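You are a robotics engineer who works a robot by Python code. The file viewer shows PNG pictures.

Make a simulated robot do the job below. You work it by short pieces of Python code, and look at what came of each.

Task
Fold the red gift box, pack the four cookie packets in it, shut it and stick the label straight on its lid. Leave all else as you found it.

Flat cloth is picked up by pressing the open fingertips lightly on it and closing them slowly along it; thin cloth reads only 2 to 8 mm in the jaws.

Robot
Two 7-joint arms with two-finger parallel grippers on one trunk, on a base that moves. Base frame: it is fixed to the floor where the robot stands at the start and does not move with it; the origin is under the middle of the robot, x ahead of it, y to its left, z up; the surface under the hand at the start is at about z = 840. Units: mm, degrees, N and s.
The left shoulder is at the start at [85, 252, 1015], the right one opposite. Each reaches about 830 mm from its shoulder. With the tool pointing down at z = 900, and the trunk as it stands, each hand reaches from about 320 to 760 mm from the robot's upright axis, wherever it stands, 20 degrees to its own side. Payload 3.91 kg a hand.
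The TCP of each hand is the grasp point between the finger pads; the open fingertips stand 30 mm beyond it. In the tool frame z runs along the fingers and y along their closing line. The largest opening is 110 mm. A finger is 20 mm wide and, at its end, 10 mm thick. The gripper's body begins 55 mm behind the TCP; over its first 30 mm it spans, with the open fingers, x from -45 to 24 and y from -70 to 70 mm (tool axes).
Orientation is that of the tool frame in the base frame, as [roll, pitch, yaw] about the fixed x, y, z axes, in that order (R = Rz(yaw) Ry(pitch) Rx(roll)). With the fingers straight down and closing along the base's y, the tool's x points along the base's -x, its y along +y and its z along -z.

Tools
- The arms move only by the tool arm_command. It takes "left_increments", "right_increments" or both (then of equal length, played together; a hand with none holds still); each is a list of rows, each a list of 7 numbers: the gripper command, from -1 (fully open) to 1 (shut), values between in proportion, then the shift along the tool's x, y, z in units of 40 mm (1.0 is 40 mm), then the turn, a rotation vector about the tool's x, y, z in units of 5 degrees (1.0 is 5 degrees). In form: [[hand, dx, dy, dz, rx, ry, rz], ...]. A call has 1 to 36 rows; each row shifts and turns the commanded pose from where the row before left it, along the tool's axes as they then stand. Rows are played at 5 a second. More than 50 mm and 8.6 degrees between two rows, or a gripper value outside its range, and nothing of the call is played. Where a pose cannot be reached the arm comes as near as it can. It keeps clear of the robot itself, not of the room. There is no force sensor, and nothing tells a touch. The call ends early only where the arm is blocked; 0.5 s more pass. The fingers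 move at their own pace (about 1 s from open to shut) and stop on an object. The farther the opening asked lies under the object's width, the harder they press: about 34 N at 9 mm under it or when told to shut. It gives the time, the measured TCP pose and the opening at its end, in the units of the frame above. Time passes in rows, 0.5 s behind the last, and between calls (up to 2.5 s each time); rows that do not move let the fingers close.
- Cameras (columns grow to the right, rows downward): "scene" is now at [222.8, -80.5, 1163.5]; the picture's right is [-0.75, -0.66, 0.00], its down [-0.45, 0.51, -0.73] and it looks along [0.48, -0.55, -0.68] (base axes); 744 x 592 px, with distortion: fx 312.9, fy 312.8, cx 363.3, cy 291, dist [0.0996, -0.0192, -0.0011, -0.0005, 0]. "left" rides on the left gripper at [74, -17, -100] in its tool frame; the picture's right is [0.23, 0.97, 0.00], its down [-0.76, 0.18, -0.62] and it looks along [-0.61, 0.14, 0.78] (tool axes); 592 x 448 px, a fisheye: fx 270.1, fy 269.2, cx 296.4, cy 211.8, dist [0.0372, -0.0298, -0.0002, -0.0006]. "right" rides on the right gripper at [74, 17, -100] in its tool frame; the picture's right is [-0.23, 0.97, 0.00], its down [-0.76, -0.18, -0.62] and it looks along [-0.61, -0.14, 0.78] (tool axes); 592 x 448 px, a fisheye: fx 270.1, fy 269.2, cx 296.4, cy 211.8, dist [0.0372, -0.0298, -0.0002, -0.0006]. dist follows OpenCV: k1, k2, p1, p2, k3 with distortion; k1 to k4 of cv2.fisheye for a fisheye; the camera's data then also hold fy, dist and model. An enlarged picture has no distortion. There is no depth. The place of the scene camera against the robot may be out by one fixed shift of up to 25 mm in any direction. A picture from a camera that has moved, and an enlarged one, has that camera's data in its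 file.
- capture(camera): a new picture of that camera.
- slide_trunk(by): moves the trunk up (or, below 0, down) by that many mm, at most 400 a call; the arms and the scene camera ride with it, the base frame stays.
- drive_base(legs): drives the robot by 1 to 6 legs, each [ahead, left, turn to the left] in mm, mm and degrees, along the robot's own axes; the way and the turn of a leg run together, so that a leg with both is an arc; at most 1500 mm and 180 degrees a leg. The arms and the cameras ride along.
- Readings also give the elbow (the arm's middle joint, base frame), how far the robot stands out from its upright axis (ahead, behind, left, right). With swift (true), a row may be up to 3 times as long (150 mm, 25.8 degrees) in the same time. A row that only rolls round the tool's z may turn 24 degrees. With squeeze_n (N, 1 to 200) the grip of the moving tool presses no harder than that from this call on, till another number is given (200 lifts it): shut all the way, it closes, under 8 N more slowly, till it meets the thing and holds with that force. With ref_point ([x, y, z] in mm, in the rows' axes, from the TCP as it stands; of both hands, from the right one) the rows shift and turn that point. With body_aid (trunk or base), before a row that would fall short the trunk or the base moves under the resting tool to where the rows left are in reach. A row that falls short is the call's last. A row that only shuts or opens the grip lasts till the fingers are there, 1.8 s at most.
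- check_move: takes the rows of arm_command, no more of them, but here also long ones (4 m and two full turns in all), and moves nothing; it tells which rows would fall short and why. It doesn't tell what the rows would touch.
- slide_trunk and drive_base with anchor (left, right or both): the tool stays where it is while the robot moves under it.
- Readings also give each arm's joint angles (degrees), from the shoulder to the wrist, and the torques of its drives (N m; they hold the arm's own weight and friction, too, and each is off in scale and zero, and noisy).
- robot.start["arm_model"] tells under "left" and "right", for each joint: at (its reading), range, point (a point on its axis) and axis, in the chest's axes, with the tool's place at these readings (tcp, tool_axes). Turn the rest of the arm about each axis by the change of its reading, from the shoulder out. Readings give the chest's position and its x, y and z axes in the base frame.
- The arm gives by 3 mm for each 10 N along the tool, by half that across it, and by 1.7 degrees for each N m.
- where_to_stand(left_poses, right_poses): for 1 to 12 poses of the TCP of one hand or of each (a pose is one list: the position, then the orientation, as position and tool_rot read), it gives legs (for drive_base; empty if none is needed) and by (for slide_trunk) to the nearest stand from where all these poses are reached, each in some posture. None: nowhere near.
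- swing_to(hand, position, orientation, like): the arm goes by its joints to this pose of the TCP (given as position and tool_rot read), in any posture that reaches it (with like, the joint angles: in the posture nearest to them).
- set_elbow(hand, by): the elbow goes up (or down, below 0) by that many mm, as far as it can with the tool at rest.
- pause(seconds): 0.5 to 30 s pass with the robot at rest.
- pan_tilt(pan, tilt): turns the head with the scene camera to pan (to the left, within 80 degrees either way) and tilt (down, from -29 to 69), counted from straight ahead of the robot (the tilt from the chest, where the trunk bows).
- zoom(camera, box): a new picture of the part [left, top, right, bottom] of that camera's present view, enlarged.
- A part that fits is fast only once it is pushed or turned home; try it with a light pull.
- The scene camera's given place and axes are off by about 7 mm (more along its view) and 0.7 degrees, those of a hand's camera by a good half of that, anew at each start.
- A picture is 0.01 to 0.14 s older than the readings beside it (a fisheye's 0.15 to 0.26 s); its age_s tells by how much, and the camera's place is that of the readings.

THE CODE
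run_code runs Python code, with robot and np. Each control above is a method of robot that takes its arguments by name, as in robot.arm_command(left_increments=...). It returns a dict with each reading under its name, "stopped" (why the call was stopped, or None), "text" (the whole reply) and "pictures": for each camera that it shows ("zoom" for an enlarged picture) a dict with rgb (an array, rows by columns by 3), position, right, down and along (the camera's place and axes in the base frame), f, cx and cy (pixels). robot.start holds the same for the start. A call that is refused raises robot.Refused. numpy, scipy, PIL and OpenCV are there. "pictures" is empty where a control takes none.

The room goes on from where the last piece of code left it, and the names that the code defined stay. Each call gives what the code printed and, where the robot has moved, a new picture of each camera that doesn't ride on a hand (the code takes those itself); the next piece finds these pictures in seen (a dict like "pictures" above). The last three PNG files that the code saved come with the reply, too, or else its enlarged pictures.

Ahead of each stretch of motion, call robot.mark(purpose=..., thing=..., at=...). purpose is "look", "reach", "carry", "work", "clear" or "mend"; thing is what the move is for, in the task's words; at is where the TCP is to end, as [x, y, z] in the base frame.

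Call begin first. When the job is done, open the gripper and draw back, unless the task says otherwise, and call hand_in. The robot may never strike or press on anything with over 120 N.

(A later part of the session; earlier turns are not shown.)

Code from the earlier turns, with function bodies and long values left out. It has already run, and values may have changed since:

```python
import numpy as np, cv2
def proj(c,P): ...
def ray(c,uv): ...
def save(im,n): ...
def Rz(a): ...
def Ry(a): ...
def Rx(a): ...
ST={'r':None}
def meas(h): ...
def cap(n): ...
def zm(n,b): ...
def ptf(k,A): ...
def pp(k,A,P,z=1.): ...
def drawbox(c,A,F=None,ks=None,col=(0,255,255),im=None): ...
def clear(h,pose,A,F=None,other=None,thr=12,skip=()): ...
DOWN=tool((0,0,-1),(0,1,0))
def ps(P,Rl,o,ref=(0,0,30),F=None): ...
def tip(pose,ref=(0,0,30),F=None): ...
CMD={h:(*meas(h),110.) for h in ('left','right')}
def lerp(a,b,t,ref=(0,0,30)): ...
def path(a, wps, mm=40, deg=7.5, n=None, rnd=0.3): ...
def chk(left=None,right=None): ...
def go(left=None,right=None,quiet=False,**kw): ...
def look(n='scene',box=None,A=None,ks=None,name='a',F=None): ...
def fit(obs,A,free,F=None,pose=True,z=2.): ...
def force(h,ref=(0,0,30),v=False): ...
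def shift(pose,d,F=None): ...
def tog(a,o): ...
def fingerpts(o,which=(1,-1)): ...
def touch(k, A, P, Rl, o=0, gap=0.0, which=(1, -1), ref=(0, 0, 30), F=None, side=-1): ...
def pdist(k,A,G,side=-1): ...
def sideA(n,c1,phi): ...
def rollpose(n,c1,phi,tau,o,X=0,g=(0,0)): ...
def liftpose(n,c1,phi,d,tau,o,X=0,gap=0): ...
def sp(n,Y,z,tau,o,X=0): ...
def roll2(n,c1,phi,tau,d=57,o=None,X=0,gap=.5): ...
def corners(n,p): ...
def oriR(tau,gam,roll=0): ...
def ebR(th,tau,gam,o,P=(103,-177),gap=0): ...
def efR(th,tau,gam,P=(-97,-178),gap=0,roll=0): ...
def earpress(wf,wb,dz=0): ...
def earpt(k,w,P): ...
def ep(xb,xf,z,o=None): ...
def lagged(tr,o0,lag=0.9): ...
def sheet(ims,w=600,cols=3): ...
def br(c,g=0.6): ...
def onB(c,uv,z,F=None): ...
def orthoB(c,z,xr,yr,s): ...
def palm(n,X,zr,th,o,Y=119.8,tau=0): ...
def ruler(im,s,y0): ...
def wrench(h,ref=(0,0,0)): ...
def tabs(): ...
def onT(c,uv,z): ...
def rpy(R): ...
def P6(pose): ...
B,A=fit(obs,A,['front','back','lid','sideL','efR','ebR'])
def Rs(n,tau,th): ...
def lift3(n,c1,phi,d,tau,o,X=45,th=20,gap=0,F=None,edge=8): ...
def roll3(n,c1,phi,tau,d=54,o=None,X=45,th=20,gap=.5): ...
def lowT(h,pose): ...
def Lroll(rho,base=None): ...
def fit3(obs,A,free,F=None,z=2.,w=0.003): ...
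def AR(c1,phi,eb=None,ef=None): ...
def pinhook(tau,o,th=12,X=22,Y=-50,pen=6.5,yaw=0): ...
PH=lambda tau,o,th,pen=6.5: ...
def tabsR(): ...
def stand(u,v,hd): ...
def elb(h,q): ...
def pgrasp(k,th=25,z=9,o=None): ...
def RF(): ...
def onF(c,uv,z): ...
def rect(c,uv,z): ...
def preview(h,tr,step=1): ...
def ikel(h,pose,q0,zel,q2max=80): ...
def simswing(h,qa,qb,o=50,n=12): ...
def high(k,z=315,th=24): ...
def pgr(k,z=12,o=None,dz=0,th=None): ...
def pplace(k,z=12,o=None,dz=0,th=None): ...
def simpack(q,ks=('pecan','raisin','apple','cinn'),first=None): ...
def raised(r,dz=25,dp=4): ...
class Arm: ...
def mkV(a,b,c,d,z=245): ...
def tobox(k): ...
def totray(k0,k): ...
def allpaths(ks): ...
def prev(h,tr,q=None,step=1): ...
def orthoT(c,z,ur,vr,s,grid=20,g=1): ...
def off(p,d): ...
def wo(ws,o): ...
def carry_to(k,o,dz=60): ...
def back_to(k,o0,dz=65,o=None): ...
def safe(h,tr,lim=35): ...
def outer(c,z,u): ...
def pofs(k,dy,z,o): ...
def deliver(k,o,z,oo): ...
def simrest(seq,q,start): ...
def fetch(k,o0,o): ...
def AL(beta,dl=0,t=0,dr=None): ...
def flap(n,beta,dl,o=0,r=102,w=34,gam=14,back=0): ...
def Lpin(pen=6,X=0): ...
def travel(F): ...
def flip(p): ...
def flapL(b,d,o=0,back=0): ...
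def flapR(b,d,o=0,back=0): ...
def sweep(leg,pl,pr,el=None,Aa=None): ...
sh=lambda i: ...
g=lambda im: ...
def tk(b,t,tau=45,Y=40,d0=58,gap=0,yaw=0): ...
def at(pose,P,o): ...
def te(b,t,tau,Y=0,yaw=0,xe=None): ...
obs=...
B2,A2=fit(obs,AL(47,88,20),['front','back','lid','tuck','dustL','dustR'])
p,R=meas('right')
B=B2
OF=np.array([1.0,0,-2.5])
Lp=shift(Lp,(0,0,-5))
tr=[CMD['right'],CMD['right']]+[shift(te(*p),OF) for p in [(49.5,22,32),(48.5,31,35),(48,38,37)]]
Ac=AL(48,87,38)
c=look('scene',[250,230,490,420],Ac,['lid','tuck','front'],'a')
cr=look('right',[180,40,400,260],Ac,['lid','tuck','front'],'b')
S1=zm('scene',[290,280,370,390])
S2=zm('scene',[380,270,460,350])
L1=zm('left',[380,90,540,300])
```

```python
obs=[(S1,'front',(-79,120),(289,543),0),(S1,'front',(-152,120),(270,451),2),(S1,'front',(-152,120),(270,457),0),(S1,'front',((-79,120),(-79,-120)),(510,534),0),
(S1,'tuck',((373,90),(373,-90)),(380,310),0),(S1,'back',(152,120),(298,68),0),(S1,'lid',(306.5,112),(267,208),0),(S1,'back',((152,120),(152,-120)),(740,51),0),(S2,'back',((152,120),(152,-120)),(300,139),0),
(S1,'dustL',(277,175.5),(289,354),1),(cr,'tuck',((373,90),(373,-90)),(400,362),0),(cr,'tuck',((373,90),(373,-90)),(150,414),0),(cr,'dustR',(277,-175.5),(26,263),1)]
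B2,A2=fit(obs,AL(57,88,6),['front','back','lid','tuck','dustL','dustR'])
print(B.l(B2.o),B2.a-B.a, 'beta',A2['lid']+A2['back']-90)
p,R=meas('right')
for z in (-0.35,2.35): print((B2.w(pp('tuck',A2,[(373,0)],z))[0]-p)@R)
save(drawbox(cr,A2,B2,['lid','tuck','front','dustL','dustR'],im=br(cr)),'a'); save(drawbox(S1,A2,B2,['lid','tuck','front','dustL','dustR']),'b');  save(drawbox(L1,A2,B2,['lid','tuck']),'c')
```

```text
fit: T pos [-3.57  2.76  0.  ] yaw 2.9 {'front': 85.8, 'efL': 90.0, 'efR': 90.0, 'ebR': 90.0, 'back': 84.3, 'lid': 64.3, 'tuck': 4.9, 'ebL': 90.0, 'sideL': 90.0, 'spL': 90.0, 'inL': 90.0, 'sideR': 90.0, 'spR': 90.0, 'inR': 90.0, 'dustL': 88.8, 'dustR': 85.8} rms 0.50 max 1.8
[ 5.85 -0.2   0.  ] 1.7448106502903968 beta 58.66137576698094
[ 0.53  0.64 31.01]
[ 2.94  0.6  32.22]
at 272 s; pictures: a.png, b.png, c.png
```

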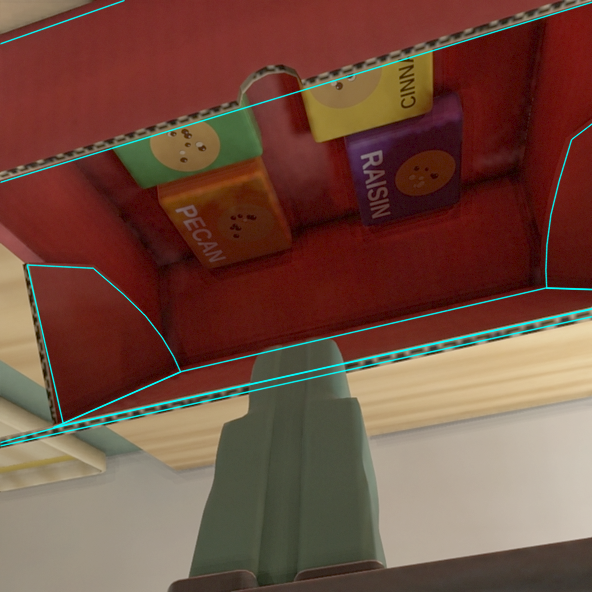

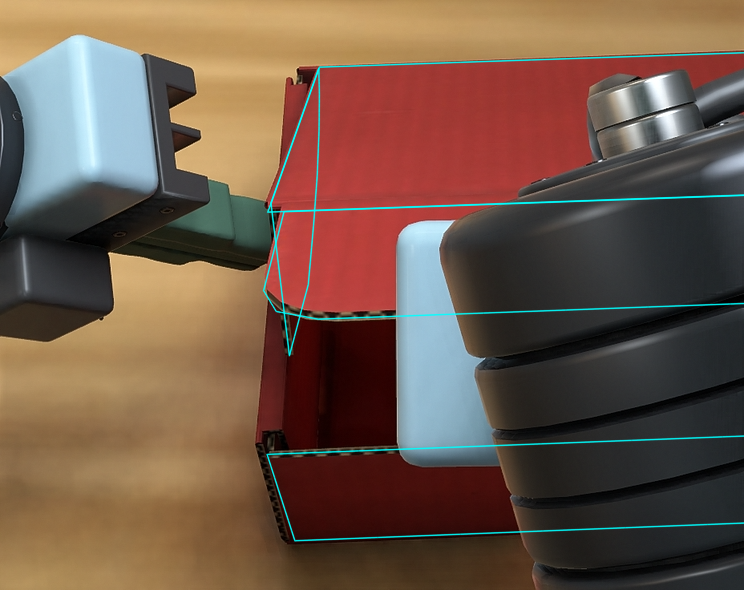

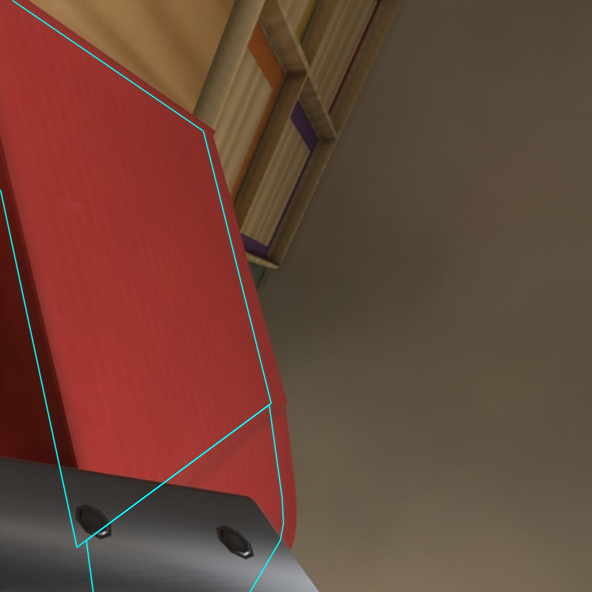

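```python
B=B2; A.update(front=A2['front'],back=85.5)
def pin_t(b,t,o=0,d=40,ins=16,back=0,gam=0,dn=0):
    Rp,tt=ptf('tuck',AL(b,88,t)); g=np.radians(gam); z=np.array([-np.sin(g),np.cos(g),0]); x=np.array([-np.cos(g),-np.sin(g),0]); Rt=np.c_[x,np.cross(z,x),z]
    return ps(Rp@(np.array([306.5+d,-107+ins,1-dn])-z*back)+tt,Rp@Rt,o)
am=Arm('right',ST['r']); print(am.rg.tolist())
R0=CMD['right']
up=[shift(te(b,0,tau,xe=0),(0,0,0)) for b,tau in [(58,35),(50,30),(42,25)]]
pre=pin_t(40,0,24,back=34)
m1=at(lerp(up[-1],pre,0.15),[-72,-25,268],6)
m2=at(lerp(up[-1],pre,0.6),[-62,-120,268],16)
t1=path(R0,up+[m1,m2,pre,pin_t(40,0,24)],mm=30,deg=7.5)
TP=[(40,0),(41,15),(42,30),(44,45),(47,60),(50,75),(54,88),(58,96),(62,98),(66,98),(68.5,97)]
t2=[pin_t(*p) for p in TP]
o=am.run(np.array(ST['r']['right_joint angles']),t1+t2)
As=[AL(40,87)]*len(t1)+[AL(b,88,t) for b,t in TP]
for a,x,A_ in zip(t1+t2,o,As): print(tip(a).round(),round(a[2]),x[0].round().astype(int).tolist(),round(x[1]),x[4].round(),clear('right',a,A_,other=CMD['left'],thr=10))
chk(None,t1+t2)
```

```text
[[-66.0, 170.0], [-23.0, 147.0], [-147.0, 147.0], [2.0, 144.0], [-164.0, 164.0], [-115.0, 115.0], [-172.0, 172.0]]
[-93.  -0. 204.] 0 [90, 19, -90, 124, 52, -98, 100] 0 [-163. -312.  387.] []
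[-76.  -0. 225.] 0 [92, 19, -87, 119, 60, -96, 94] 0 [-162. -314.  400.] []
[-64.  -5. 245.] 1 [94, 22, -84, 118, 63, -94, 88] 0 [-165. -325.  411.] ['tuck/tip:4']
[-68. -15. 256.] 3 [94, 26, -84, 123, 59, -91, 85] 0 [-173. -350.  414.] []
[-70. -25. 264.] 6 [94, 31, -84, 129, 56, -87, 81] 0 [-185. -377.  413.] []
[-70. -36. 267.] 7 [93, 37, -85, 133, 51, -81, 76] 0 [-200. -405.  408.] []
[-70. -48. 268.] 8 [92, 43, -85, 136, 46, -74, 70] 0 [-220. -434.  401.] []
[-68. -60. 268.] 10 [90, 49, -86, 138, 42, -66, 64] 0 [-245. -462.  395.] []
[-67. -71. 268.] 11 [88, 55, -87, 139, 39, -56, 57] 0 [-271. -487.  390.] []
[-66. -83. 268.] 12 [86, 61, -88, 138, 37, -44, 50] 0 [-298. -507.  388.] []
[-65. -95. 268.] 13 [85, 65, -89, 136, 37, -33, 42] 0 [-322. -522.  388.] []
[ -63. -105.  267.] 15 [86, 69, -93, 133, 39, -21, 33] 0 [-339. -531.  392.] []
[ -61. -113.  265.] 16 [91, 70, -102, 129, 46, -8, 21] 0 [-345. -535.  403.] []
[ -59. -119.  261.] 17 [106, 68, -122, 125, 51, 7, 12] 0 [-336. -531.  431.] []
[ -56. -121.  256.] 18 [112, 64, -132, 119, 46, 19, 13] 0 [-321. -522.  445.] []
[ -53. -122.  249.] 19 [111, 61, -134, 114, 41, 29, 13] 0 [-306. -513.  445.] []
[ -50. -123.  243.] 20 [108, 58, -134, 107, 38, 38, 12] 0 [-290. -503.  441.] []
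[ -47. -123.  236.] 22 [106, 55, -134, 101, 34, 47, 10] 0 [-274. -491.  434.] []
[ -44. -123.  230.] 23 [103, 51, -133, 94, 32, 56, 8] 0 [-258. -476.  426.] []
[ -41. -119.  224.] 24 [100, 47, -132, 86, 29, 63, 6] 0 [-240. -459.  415.] []
[-40. -91. 223.] 24 [99, 44, -130, 87, 31, 61, 5] 0 [-230. -447.  412.] []
[-40. -91. 223.] 0 [99, 44, -130, 87, 31, 61, 5] 0 [-230. -447.  412.] ['tuck/tip:-0']
[-50. -91. 213.] 0 [96, 46, -127, 89, 27, 59, -11] 0 [-237. -454.  399.] ['tuck/tip:-0']
[-57. -91. 201.] 0 [92, 47, -123, 89, 24, 58, -26] 0 [-243. -459.  385.] ['tuck/tip:-0']
[-63. -91. 186.] 0 [87, 48, -119, 88, 21, 58, -43] 0 [-249. -462.  368.] ['tuck/tip:-0']
[-67. -91. 167.] 0 [82, 48, -114, 87, 17, 58, -60] 0 [-254. -462.  348.] ['tuck/tip:-0']
[-66. -91. 150.] 0 [77, 48, -109, 84, 14, 58, -77] 0 [-257. -459.  330.] ['tuck/tip:-0']
[-65. -91. 133.] 0 [72, 47, -105, 81, 10, 59, -93] 0 [-260. -453.  312.] ['tuck/tip:-0', 'dustR/tip:9', 'dustR/fing:6']
[-64. -91. 120.] 0 [69, 46, -102, 78, 8, 60, -105] 0 [-262. -448.  299.] ['tuck/tip:-0', 'dustR/tip:4', 'dustR/fing:5']
[-65. -91. 109.] 0 [67, 45, -101, 77, 7, 61, -111] 0 [-264. -445.  291.] ['tuck/tip:-0', 'dustR/tip:3', 'dustR/fing:4']
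[-67. -91.  98.] 0 [65, 44, -100, 75, 6, 62, -115] 0 [-265. -442.  283.] ['tuck/tip:-0', 'dustR/tip:3', 'dustR/fing:4', 'sideR/fing:9', 'spR/fing:9', 'inR/fing:9']
[-69. -91.  92.] 0 [65, 44, -100, 74, 6, 62, -117] 0 [-266. -440.  279.] ['tuck/tip:-0', 'efR/tip:8', 'efR/fing:5', 'dustR/tip:4', 'dustR/fing:5', 'sideR/tip:7', 'sideR/fing:3', 'spR/tip:5', 'spR/fing:3', 'inR/tip:5', 'inR/fing:3']
32 rows: every row is in reach
at 272 s; pictures: scene
```

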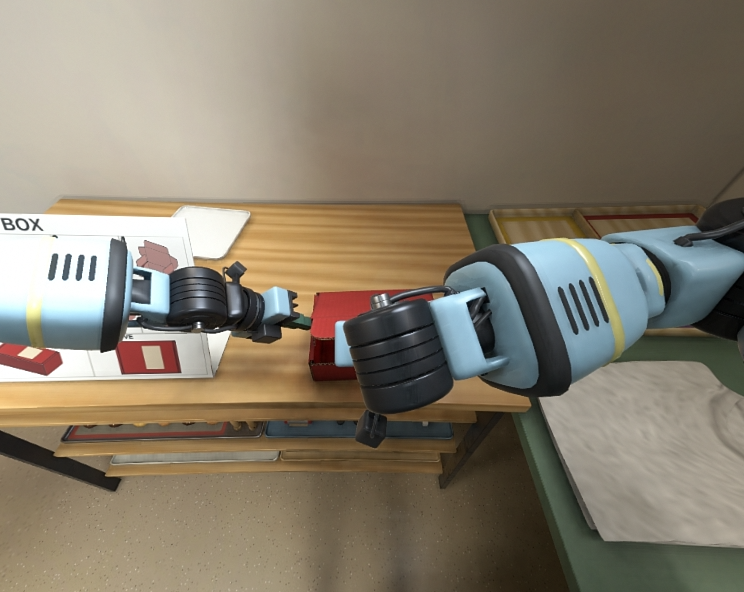

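```python
m1=at(lerp(up[-1],pre,0.15),[-74,-25,272],6)
m2=at(lerp(up[-1],pre,0.6),[-62,-125,272],16)
t1=lagged(path(R0,up+[m1,m2,pre],mm=30,deg=7.8),0)
Lp=shift(Lp,(0,0,4))
robot.mark(purpose='mend',thing='tuck flap of the lid (new hold on its right end)',at=pre[0].tolist())
go([CMD['left']]*2+[Lp],t1)
print(force('left'))
Ac=AL(40,87,0)
c=look('scene',[270,230,510,420],Ac,['lid','tuck','front'],'a')
cr=look('right',[160,20,420,280],Ac,['lid','tuck','front','dustR'],'b')
```

```text
left tip [  3.45 127.61  75.11] err [ 1.95 -0.06  9.  ] rot err 1.0 open 0.1 q [96.0, 42.0, -121.0, 105.0, -116.0, 20.0, 86.0] elbow [-224.  476.  401.]
right tip [ -40.29 -125.82  225.9 ] err [-0.16 -0.82  2.93] rot err 0.5 open 24.3 q [95.0, 50.0, -123.0, 86.0, 22.0, 63.0, 11.0] elbow [-253. -469.  396.]
[ -0.64  -3.16 -12.62]
at 277 s; pictures: scene, a.png, b.png
```

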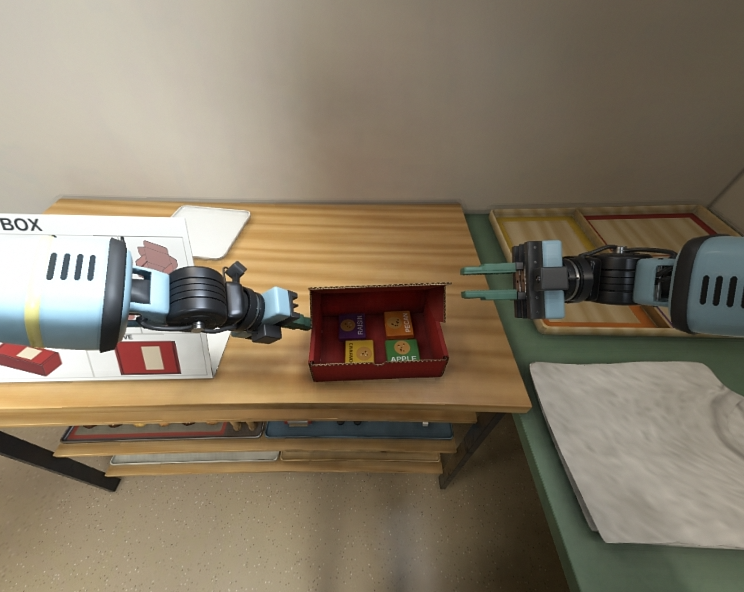

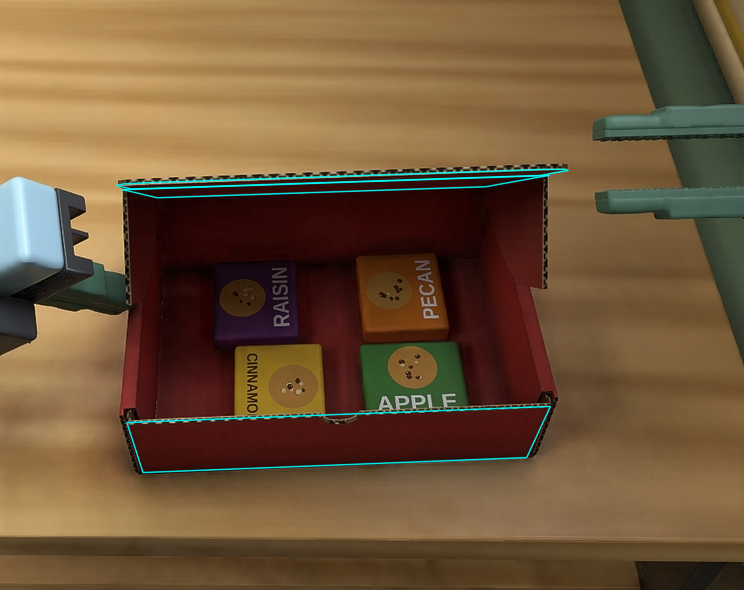

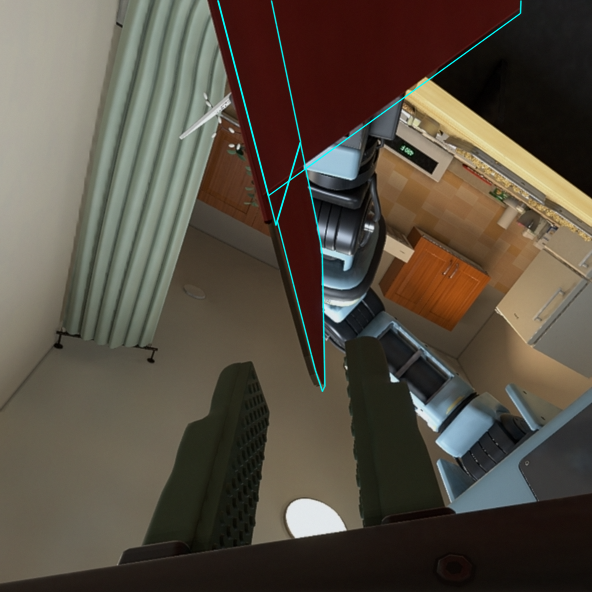

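```python
S1=zm('scene',[295,275,385,390]); S2=zm('scene',[390,260,490,390]); R1=zm('right',[230,70,350,210])
save(br(S1,0.6),'a'); save(br(S2,0.6),'b'); save(br(R1,0.5),'c')
```

```text
at 277 s; pictures: a.png, b.png, c.png
```

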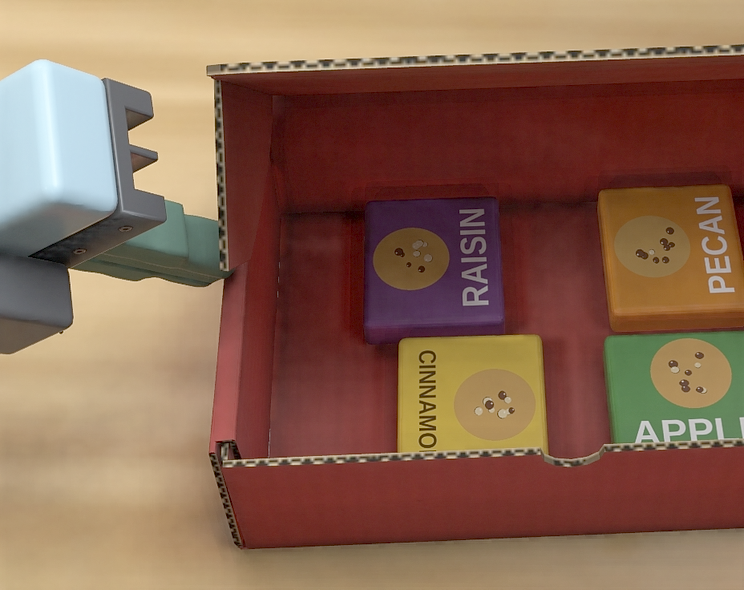

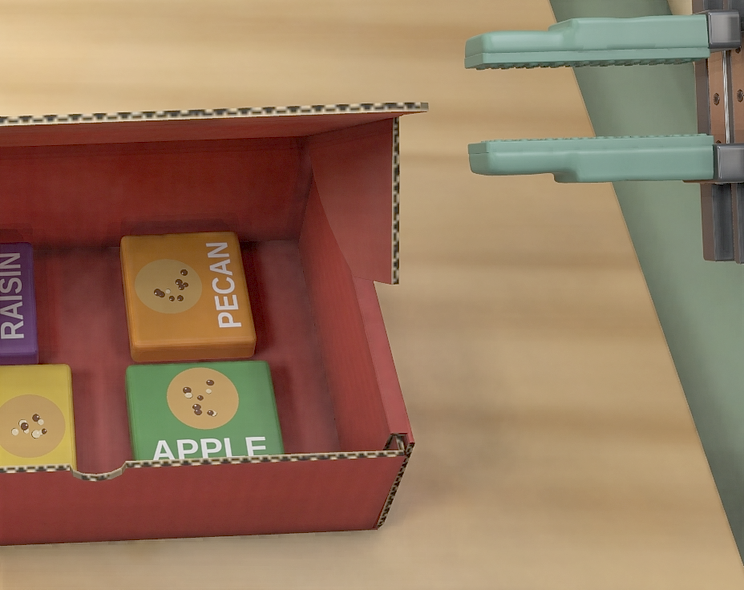

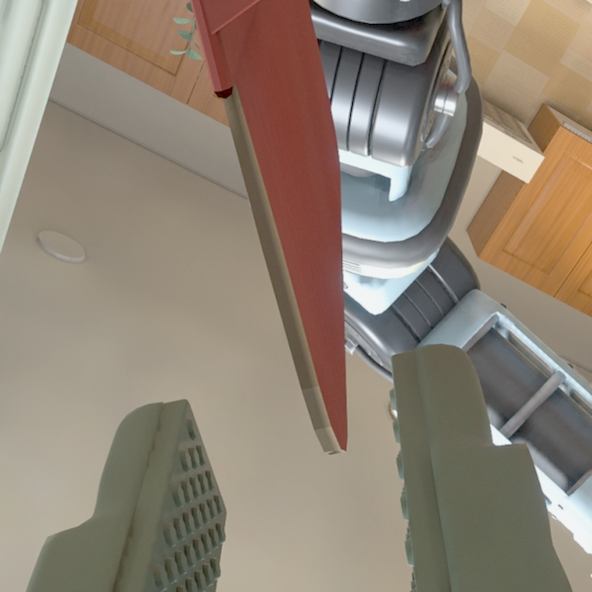

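```python
obs=[(S1,'front',(-79,120),(243,549),0),(S1,'front',(-152,120),(223,461),2),(S1,'front',(-152,120),(223,467),0),(S2,'front',(-79,-120),(376,529),0),(S2,'front',(-152,-120),(403,450),2),(S2,'front',(-152,-120),(403,456),0),
(S1,'tuck',((373,90),(373,-90)),(500,53),0),(S2,'tuck',((373,90),(373,-90)),(300,107),0),(S1,'back',((152,120),(152,-120)),(500,88),2),(S2,'back',((152,120),(152,-120)),(150,141),2),
(S1,'dustL',(277,175.5),(224,277),1),(S2,'dustR',(277,-175.5),(395,284),1),(S1,'dustL',(299,112),(219,81),1),(S2,'dustR',(299,-112),(396,118),1)]
B2,A2=fit(obs,AL(40,88,0),['front','back','lid','tuck','dustL','dustR'])
print(B.l(B2.o),B2.a-B.a, 'beta',A2['lid']+A2['back']-90)
p,R=meas('right')
for P in [(306.5,-112),(356,-107),(368,-102)]: print(P,((B2.w(pp('tuck',A2,[P],1))[0]-p)@R).round(1), proj(R1,B2.w(pp('tuck',A2,[P],1))).round())
for s in (1,-1):
    W=np.array([p+R@np.array([x,s*12.15,30]) for x in (10,-10)]); print(s,proj(R1,W).round().tolist(),proj(S2,W).round().tolist())
save(drawbox(R1,A2,B2,['lid','tuck','dustR'],im=br(R1,0.5)),'a'); save(drawbox(S2,A2,B2,['lid','tuck','front','dustR']),'b')
```

```text
fit: T pos [-3.51  2.39  0.  ] yaw 3.2 {'front': 85.9, 'efL': 90.0, 'efR': 90.0, 'ebR': 90.0, 'back': 85.5, 'lid': 44.4, 'tuck': -0.5, 'ebL': 90.0, 'sideL': 90.0, 'spL': 90.0, 'inL': 90.0, 'sideR': 90.0, 'spR': 90.0, 'inR': 90.0, 'dustL': 87.3, 'dustR': 87.4} rms 0.57 max 2.3
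[ 0.05 -0.37  0.  ] 0.31601251302496536 beta 39.945486669819644
(306.5, -112) [42.8  1.6 43.3] [[234.  98.]]
(356, -107) [-6.7  1.  48.2] [[318. 419.]]
(368, -102) [-18.7   0.9  53.2] [[334. 466.]]
1 [[370.0, 360.0], [397.0, 483.0]] [[469.0, 142.0], [490.0, 140.0]]
-1 [[198.0, 397.0], [238.0, 514.0]] [[467.0, 70.0], [487.0, 65.0]]
at 277 s; pictures: a.png, b.png
```

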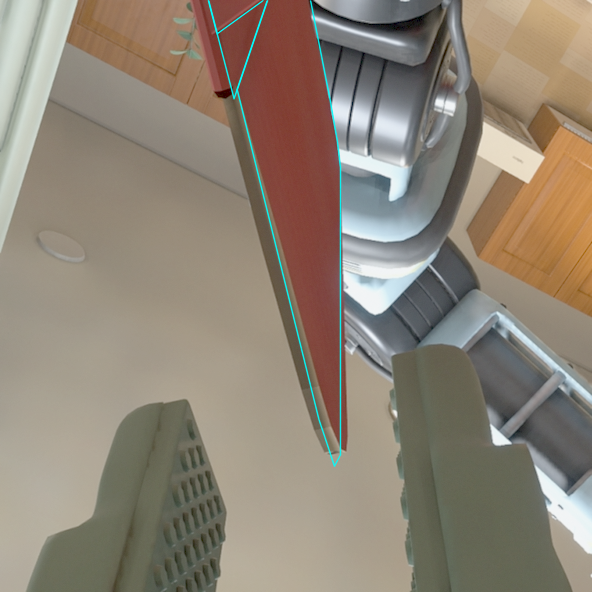

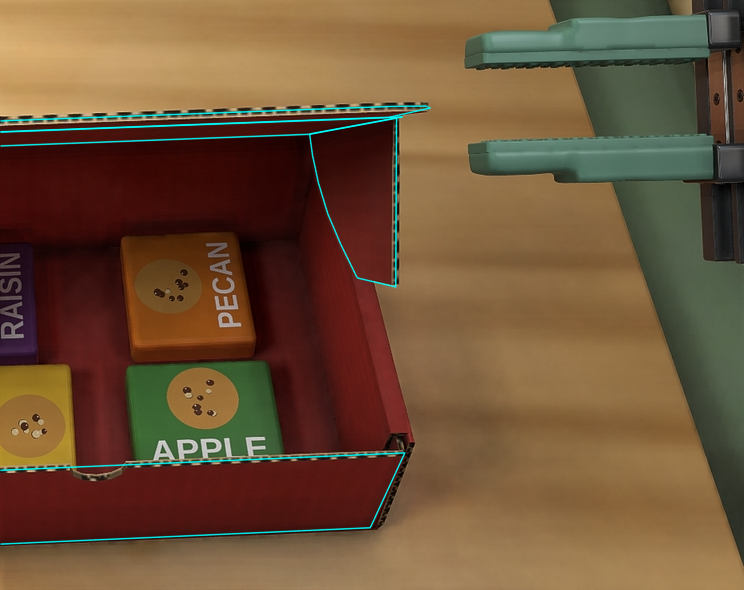

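```python
B=B2; A.update(front=A2['front'],back=85.3)
OF=np.array([0,0.5,-3.0]); DD=36
def pt(b,t,o=0,**k): return shift(pin_t(b,t,o,d=DD,**k),OF)
g0=pt(40,-0.5,20)
robot.mark(purpose='reach',thing='tuck flap of the lid',at=g0[0].tolist())
go([CMD['left']],[pt(40,-0.5,24,back=14),pt(40,-0.5,22),g0],quiet=True)
go([CMD['left']],[tog(g0,0)])
p,R=meas('right'); print(((B.w(pp('tuck',AL(40,87,-0.5),[(306.5,-107)],1))[0]-p)@R).round(1))
cr=look('right',[160,20,420,280],AL(40,87,-0.5),['lid','tuck','front','dustR'],'b')
```

```text
left tip [  4.14 127.93  75.14] err [ 1.95 -0.07  9.  ] rot err 1.1 open 0.1 q [96.0, 42.0, -121.0, 105.0, -116.0, 20.0, 86.0] elbow [-224.  476.  401.]
right tip [-37.84 -90.57 219.77] err [-0.72 -0.07  2.91] rot err 0.6 open 1.7 q [93.0, 47.0, -121.0, 87.0, 23.0, 59.0, 10.0] elbow [-238. -457.  389.]
[36.4 -0.2 13.7]
at 280 s; pictures: scene, b.png
```

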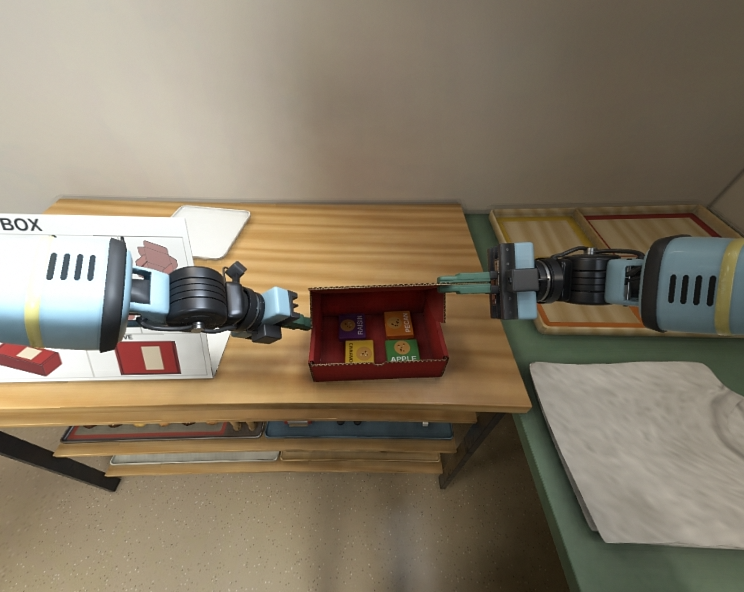

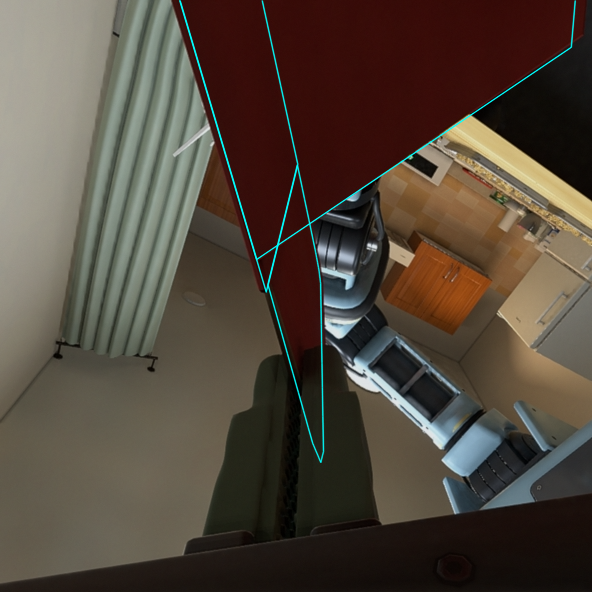

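```python
robot.mark(purpose='work',thing='tuck flap of the lid',at=pt(66,98)[0].tolist())
def arc(K,n):
    K=np.array(K,float); s=np.r_[0,np.cumsum(np.abs(np.diff(K.sum(1))))]; u=np.linspace(0,s[-1],n+1)[1:]
    return list(zip(np.interp(u,s,K[:,0]),np.interp(u,s,K[:,1])))
go([CMD['left']],[pt(b,t) for b,t in arc([(40,-0.5),(41,15),(42,30),(44,45)],7)])
print(wrench('right',(0,0,22))[:2],force('left'))
Ac=AL(44,87,45)
c=look('scene',[270,230,510,420],Ac,['lid','tuck','front'],'a')
cr=look('right',[160,20,420,280],Ac,['lid','tuck','front','dustR'],'b')
```

```text
left tip [  4.06 127.81  75.14] err [ 1.87 -0.19  9.  ] rot err 1.1 open 0.1 q [96.0, 42.0, -121.0, 104.0, -116.0, 20.0, 86.0] elbow [-224.  476.  401.]
right tip [-58.97 -91.24 184.  ] err [-0.72 -0.74  1.48] rot err 0.3 open 1.8 q [81.0, 50.0, -109.0, 88.0, 13.0, 57.0, -37.0] elbow [-256. -467.  344.]
(array([ 1.62,  1.17, -0.12]), array([-0.01, -0.27,  0.21])) [  0.13  -2.94 -12.35]
at 282 s; pictures: scene, a.png, b.png
```

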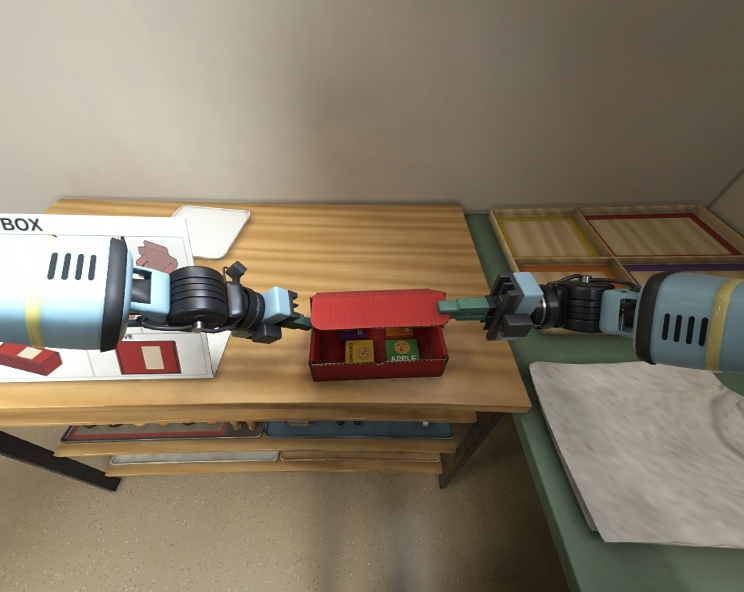

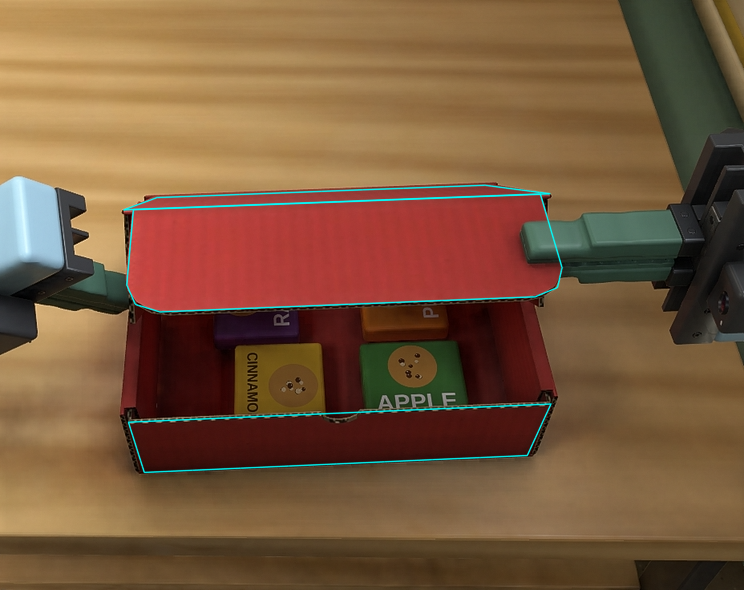

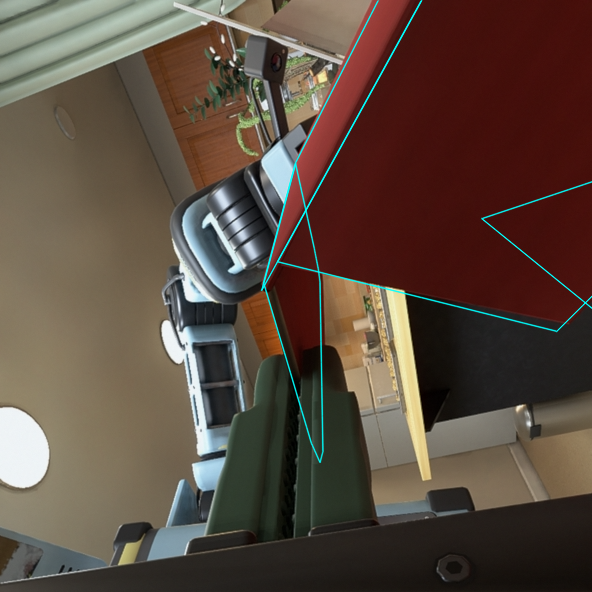

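```python
go([CMD['left']],[pt(b,t) for b,t in arc([(44,45),(47,60),(50,75),(54,88),(58,96),(62,98)],10)])
print(wrench('right',(0,0,22))[:2],force('left'))
Ac=AL(62,87,98)
c=look('scene',[290,280,490,400],Ac,['lid','tuck','front'],'a')
cr=look('right',[200,60,420,280],Ac,['lid','tuck','front','dustR'],'b'); save(br(cr,0.5),'c')
```

```text
left tip [  4.01 127.6   75.04] err [ 1.82 -0.4   8.9 ] rot err 1.1 open 0.1 q [96.0, 42.0, -121.0, 105.0, -116.0, 20.0, 86.0] elbow [-224.  476.  401.]
right tip [-63.12 -90.9  111.45] err [ 0.52 -0.4   1.94] rot err 0.3 open 1.7 q [62.0, 46.0, -91.0, 77.0, -1.0, 61.0, -105.0] elbow [-273. -448.  278.]
(array([-6.02, -1.64,  5.89]), array([-1.15, -0.18, -1.12])) [  0.8   -3.13 -13.72]
at 284 s; pictures: scene, a.png, b.png, c.png
```

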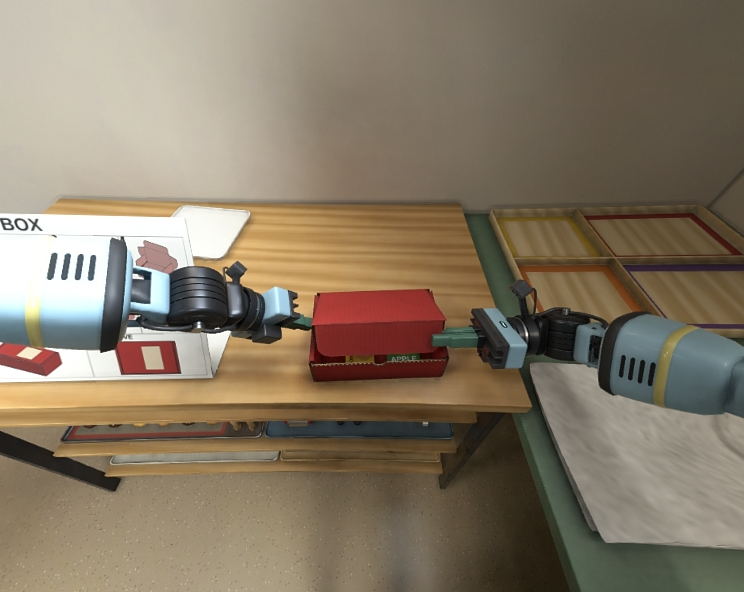

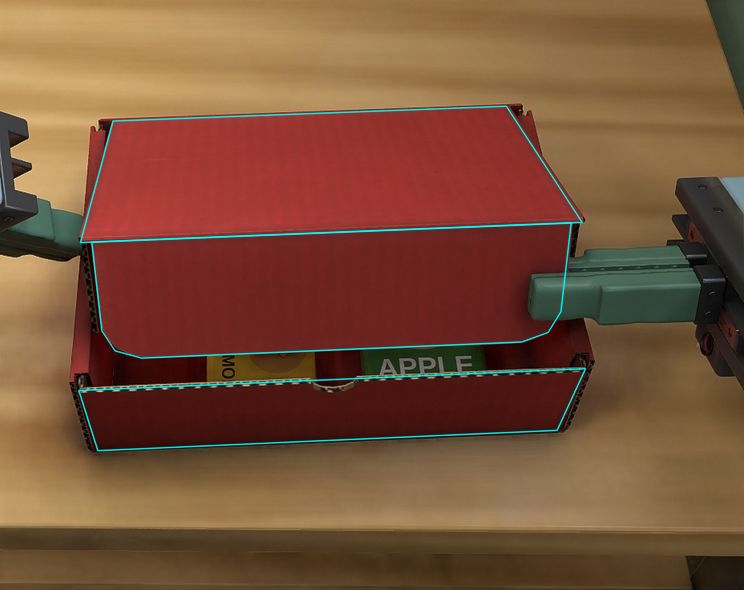

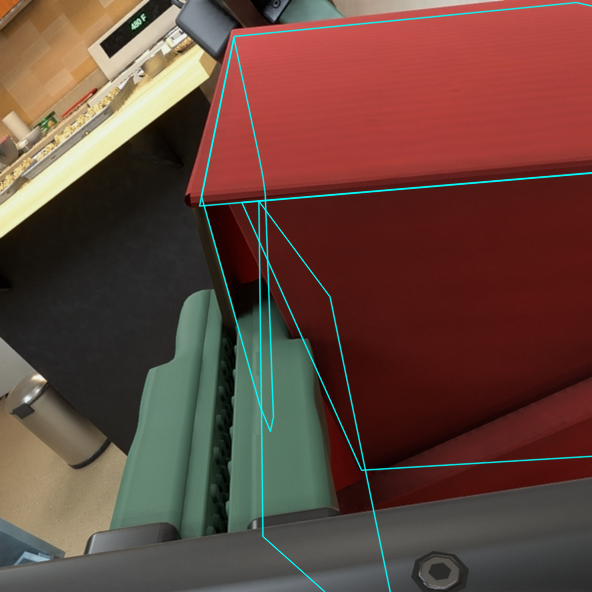

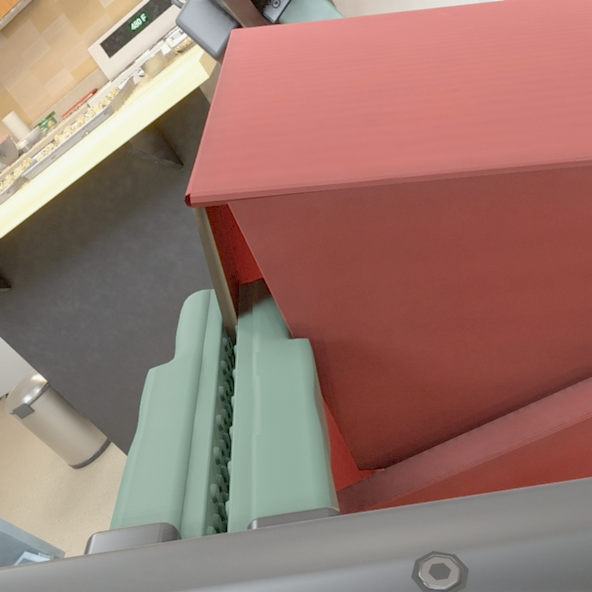

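```python
OF=np.array([-0.5,0.5,-2.0])
go([CMD['left']],[pt(64.5,98),pt(67,97.5),pt(69.5,96)])
print(wrench('right',(0,0,22))[:2],force('left'))
Ac=AL(69.5,87,96)
c=look('scene',[290,280,490,400],Ac,['lid','tuck','front'],'a'); save(br(c,0.6),'b')
RlL=Rx(-22)@Ry(-15)@Rz(180)@DOWN
def lt(b,gap=0,r=132,Y=25): 
    return touch('lid',AL(b,88,90),(152+r,Y),RlL,0,gap,ref=(-9,-8,30))
L0=CMD['left']; e=lt(69.5,1)
m1=shift(L0,(-2,10,24)); m2=at(lerp(L0,e,0.5),[-22,125,145],0); m3=shift(e,(0,8,20))
tl=path(L0,[m1,m2,m3,e],mm=28,deg=7)
for a in tl: print(tip(a).round(),clear('left',a,Ac,other=CMD['right'],thr=12))
safe('left',tl+[lt(b) for b in (75,80,85,90)])
for b in (69.5,80,90): G=B.l(fingerpts(0)@lt(b)[1].T+lt(b)[0]); print(b,G[np.argmin(G[:,2])].round(1))
```

```text
left tip [  3.24 126.86  73.78] err [ 1.16 -1.15  7.7 ] rot err 0.9 open 0.1 q [96.0, 42.0, -121.0, 104.0, -116.0, 20.0, 85.0] elbow [-220.  476.  400.]
right tip [-68.54 -91.37  92.53] err [ 0.4  -0.87  1.49] rot err 0.6 open 1.7 q [60.0, 45.0, -91.0, 75.0, -1.0, 62.0, -112.0] elbow [-277. -445.  268.]
(array([-3.84,  0.7 ,  3.2 ]), array([-0.74, -0.22, -0.45])) [  0.91  -1.32 -10.2 ]
[ -1. 136.  89.] ['CARD:35']
[ -9. 133. 112.] ['lid/tip:11', 'dustL/tip:11']
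[-18. 127. 134.] []
[-23. 106. 145.] []
[-25.  82. 146.] []
[-27.  57. 147.] []
[-28.  33. 146.] []
[-29.  18. 128.] ['lid/tip:3']
arm clr 79 hand clr 35 margin 24 err 0 end [101, 19, -120, 103, -115, 40, 104]
69.5 [-39.   24.9 121.5]
80 [-45.7  24.9  98.2]
90 [-48.   24.9  75.1]
at 286 s; pictures: scene, a.png, b.png
```

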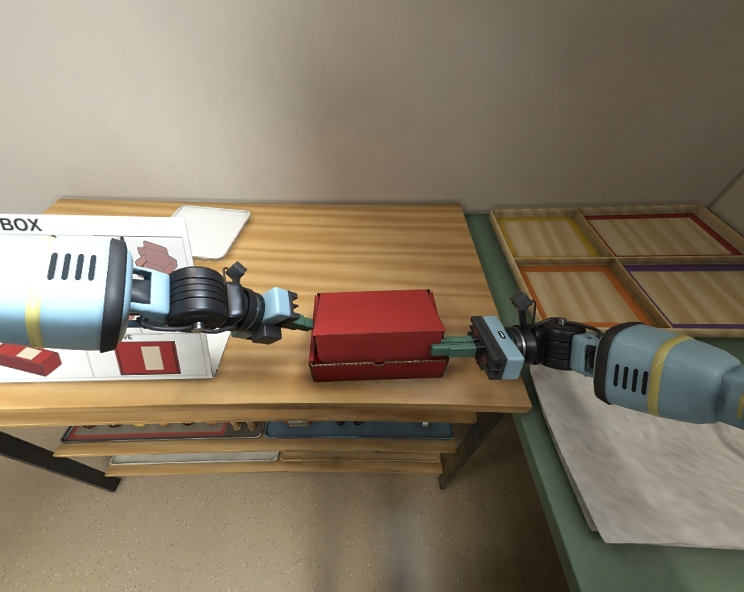

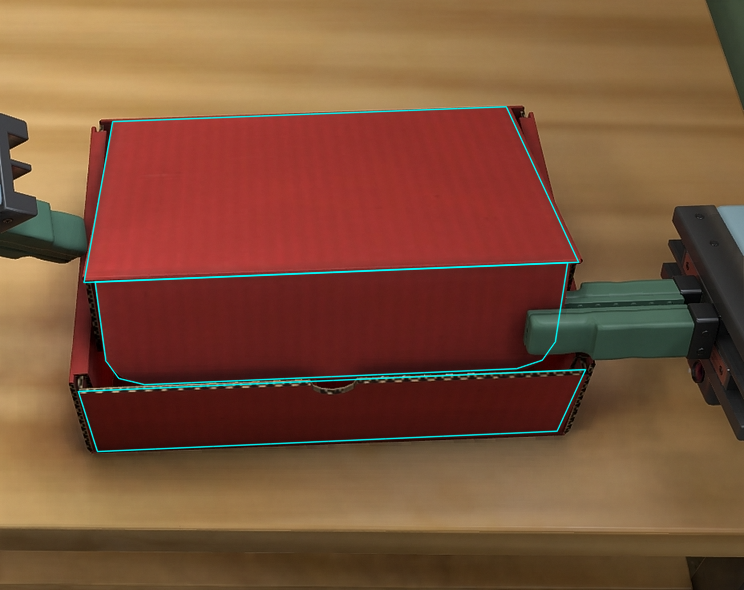

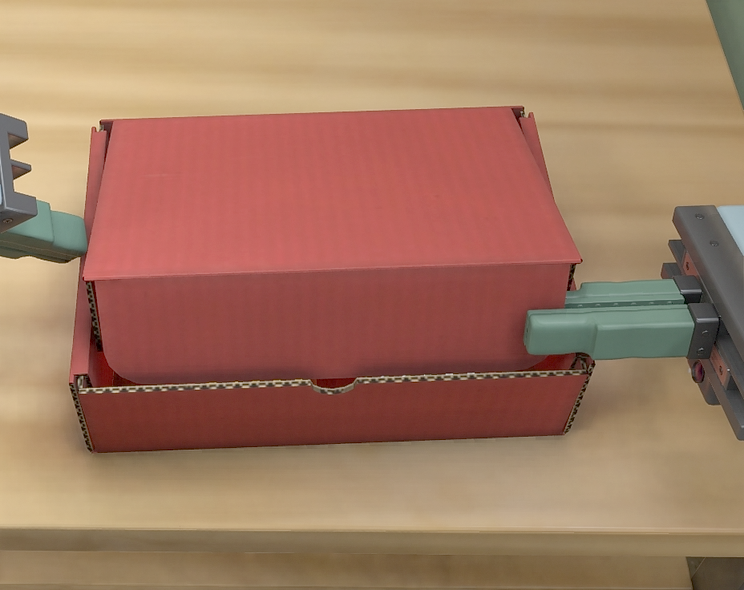

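```python
OL=np.array([0,0,-2.5])
e=shift(lt(69.5,0.5),OL)
m1=shift(L0,(-2,12,24)); m2=at(lerp(L0,e,0.5),[-22,132,146],0); m3=shift(e,(0,8,20))
tl=path(L0,[m1,m2,m3,e],mm=26,deg=7)
robot.mark(purpose='reach',thing='lid of the gift box',at=e[0].tolist())
go(tl,[CMD['right']])
print(force('left',(-9,-8,30)),wrench('right',(0,0,22))[:2])
c=look('scene',[290,280,490,400],Ac,['lid','tuck','front'],'a'); save(br(c,0.6),'b')
cl=look('left',[180,40,420,280],Ac,['lid','tuck','front'],'c')
```

```text
left tip [-31.23  18.97 127.67] err [-2.3   0.72  2.63] rot err 0.7 open 0.1 q [106.0, 20.0, -118.0, 105.0, -108.0, 42.0, 100.0] elbow [-166.  362.  459.]
right tip [-69.   -91.41  92.13] err [ 0.2  -0.91  1.09] rot err 0.1 open 1.7 q [60.0, 45.0, -91.0, 75.0, -1.0, 62.0, -112.0] elbow [-277. -440.  264.]
[ 1.09 -2.02 -7.49] (array([0.88, 1.53, 2.08]), array([ 0.06, -0.2 ,  0.2 ]))
at 288 s; pictures: scene, a.png, b.png, c.png
```

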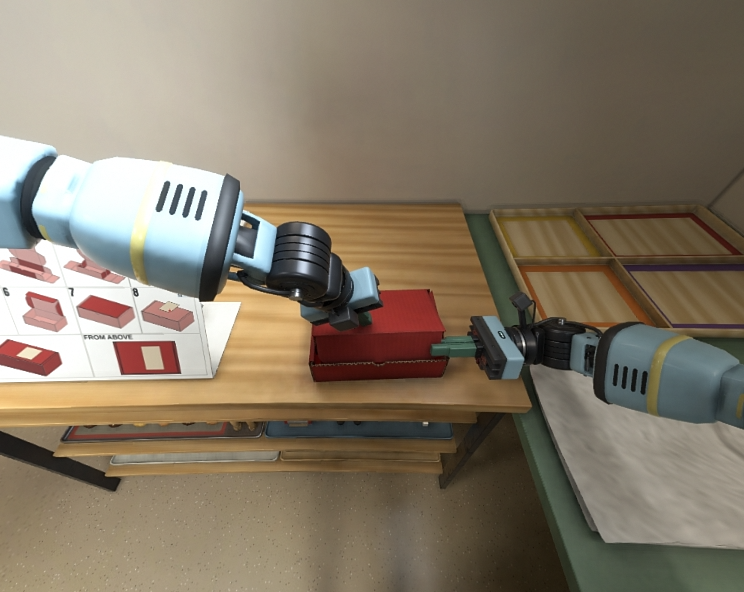

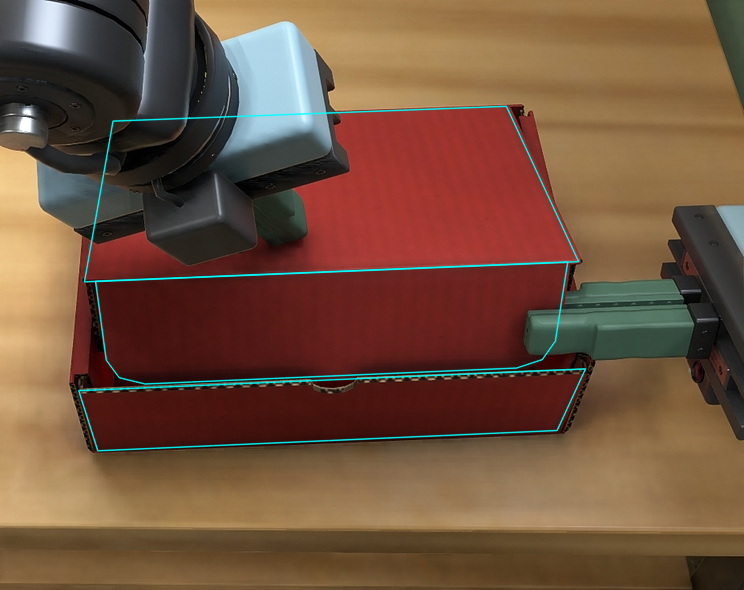

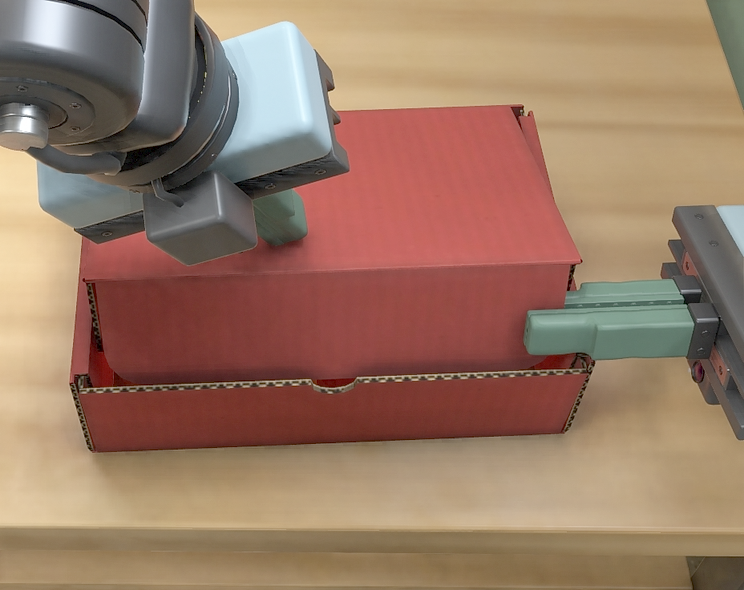

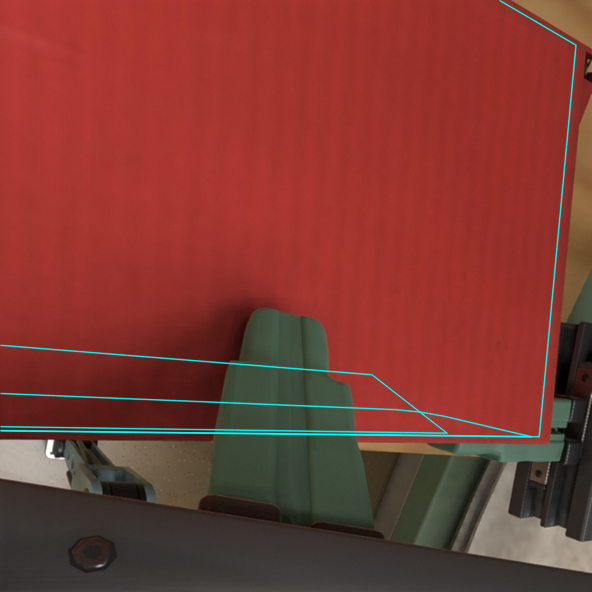

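```python
r1=pt(69.5,95,11,dn=4.0)
robot.mark(purpose='clear',thing='tuck flap of the lid',at=pt(69.5,95,11,dn=5,back=55)[0].tolist())
go([CMD['left']],[pt(69.5,96,11,dn=0.5),r1,r1,pt(69.5,95,11,dn=4.5,back=12),pt(69.5,95,11,dn=5,back=32),pt(69.5,95,11,dn=5,back=55)])
print(force('left',(-9,-8,30)))
c=look('scene',[290,280,490,400],AL(69.5,87,92),['lid','tuck','front'],'a'); save(br(c,0.6),'b')
cr=cap('right'); save(br(cr,0.6),'c')
```

```text
left tip [-30.8   18.03 127.23] err [-1.88 -0.32  2.23] rot err 0.6 open 0.1 q [106.0, 20.0, -118.0, 105.0, -108.0, 42.0, 100.0] elbow [-166.  362.  459.]
right tip [ -74.6  -146.68   94.03] err [-0.07 -1.18  1.49] rot err 0.4 open 10.9 q [59.0, 49.0, -90.0, 72.0, -2.0, 69.0, -112.0] elbow [-293. -463.  273.]
[ 1.94 -2.54 -6.7 ]
at 290 s; pictures: scene, a.png, b.png, c.png
```

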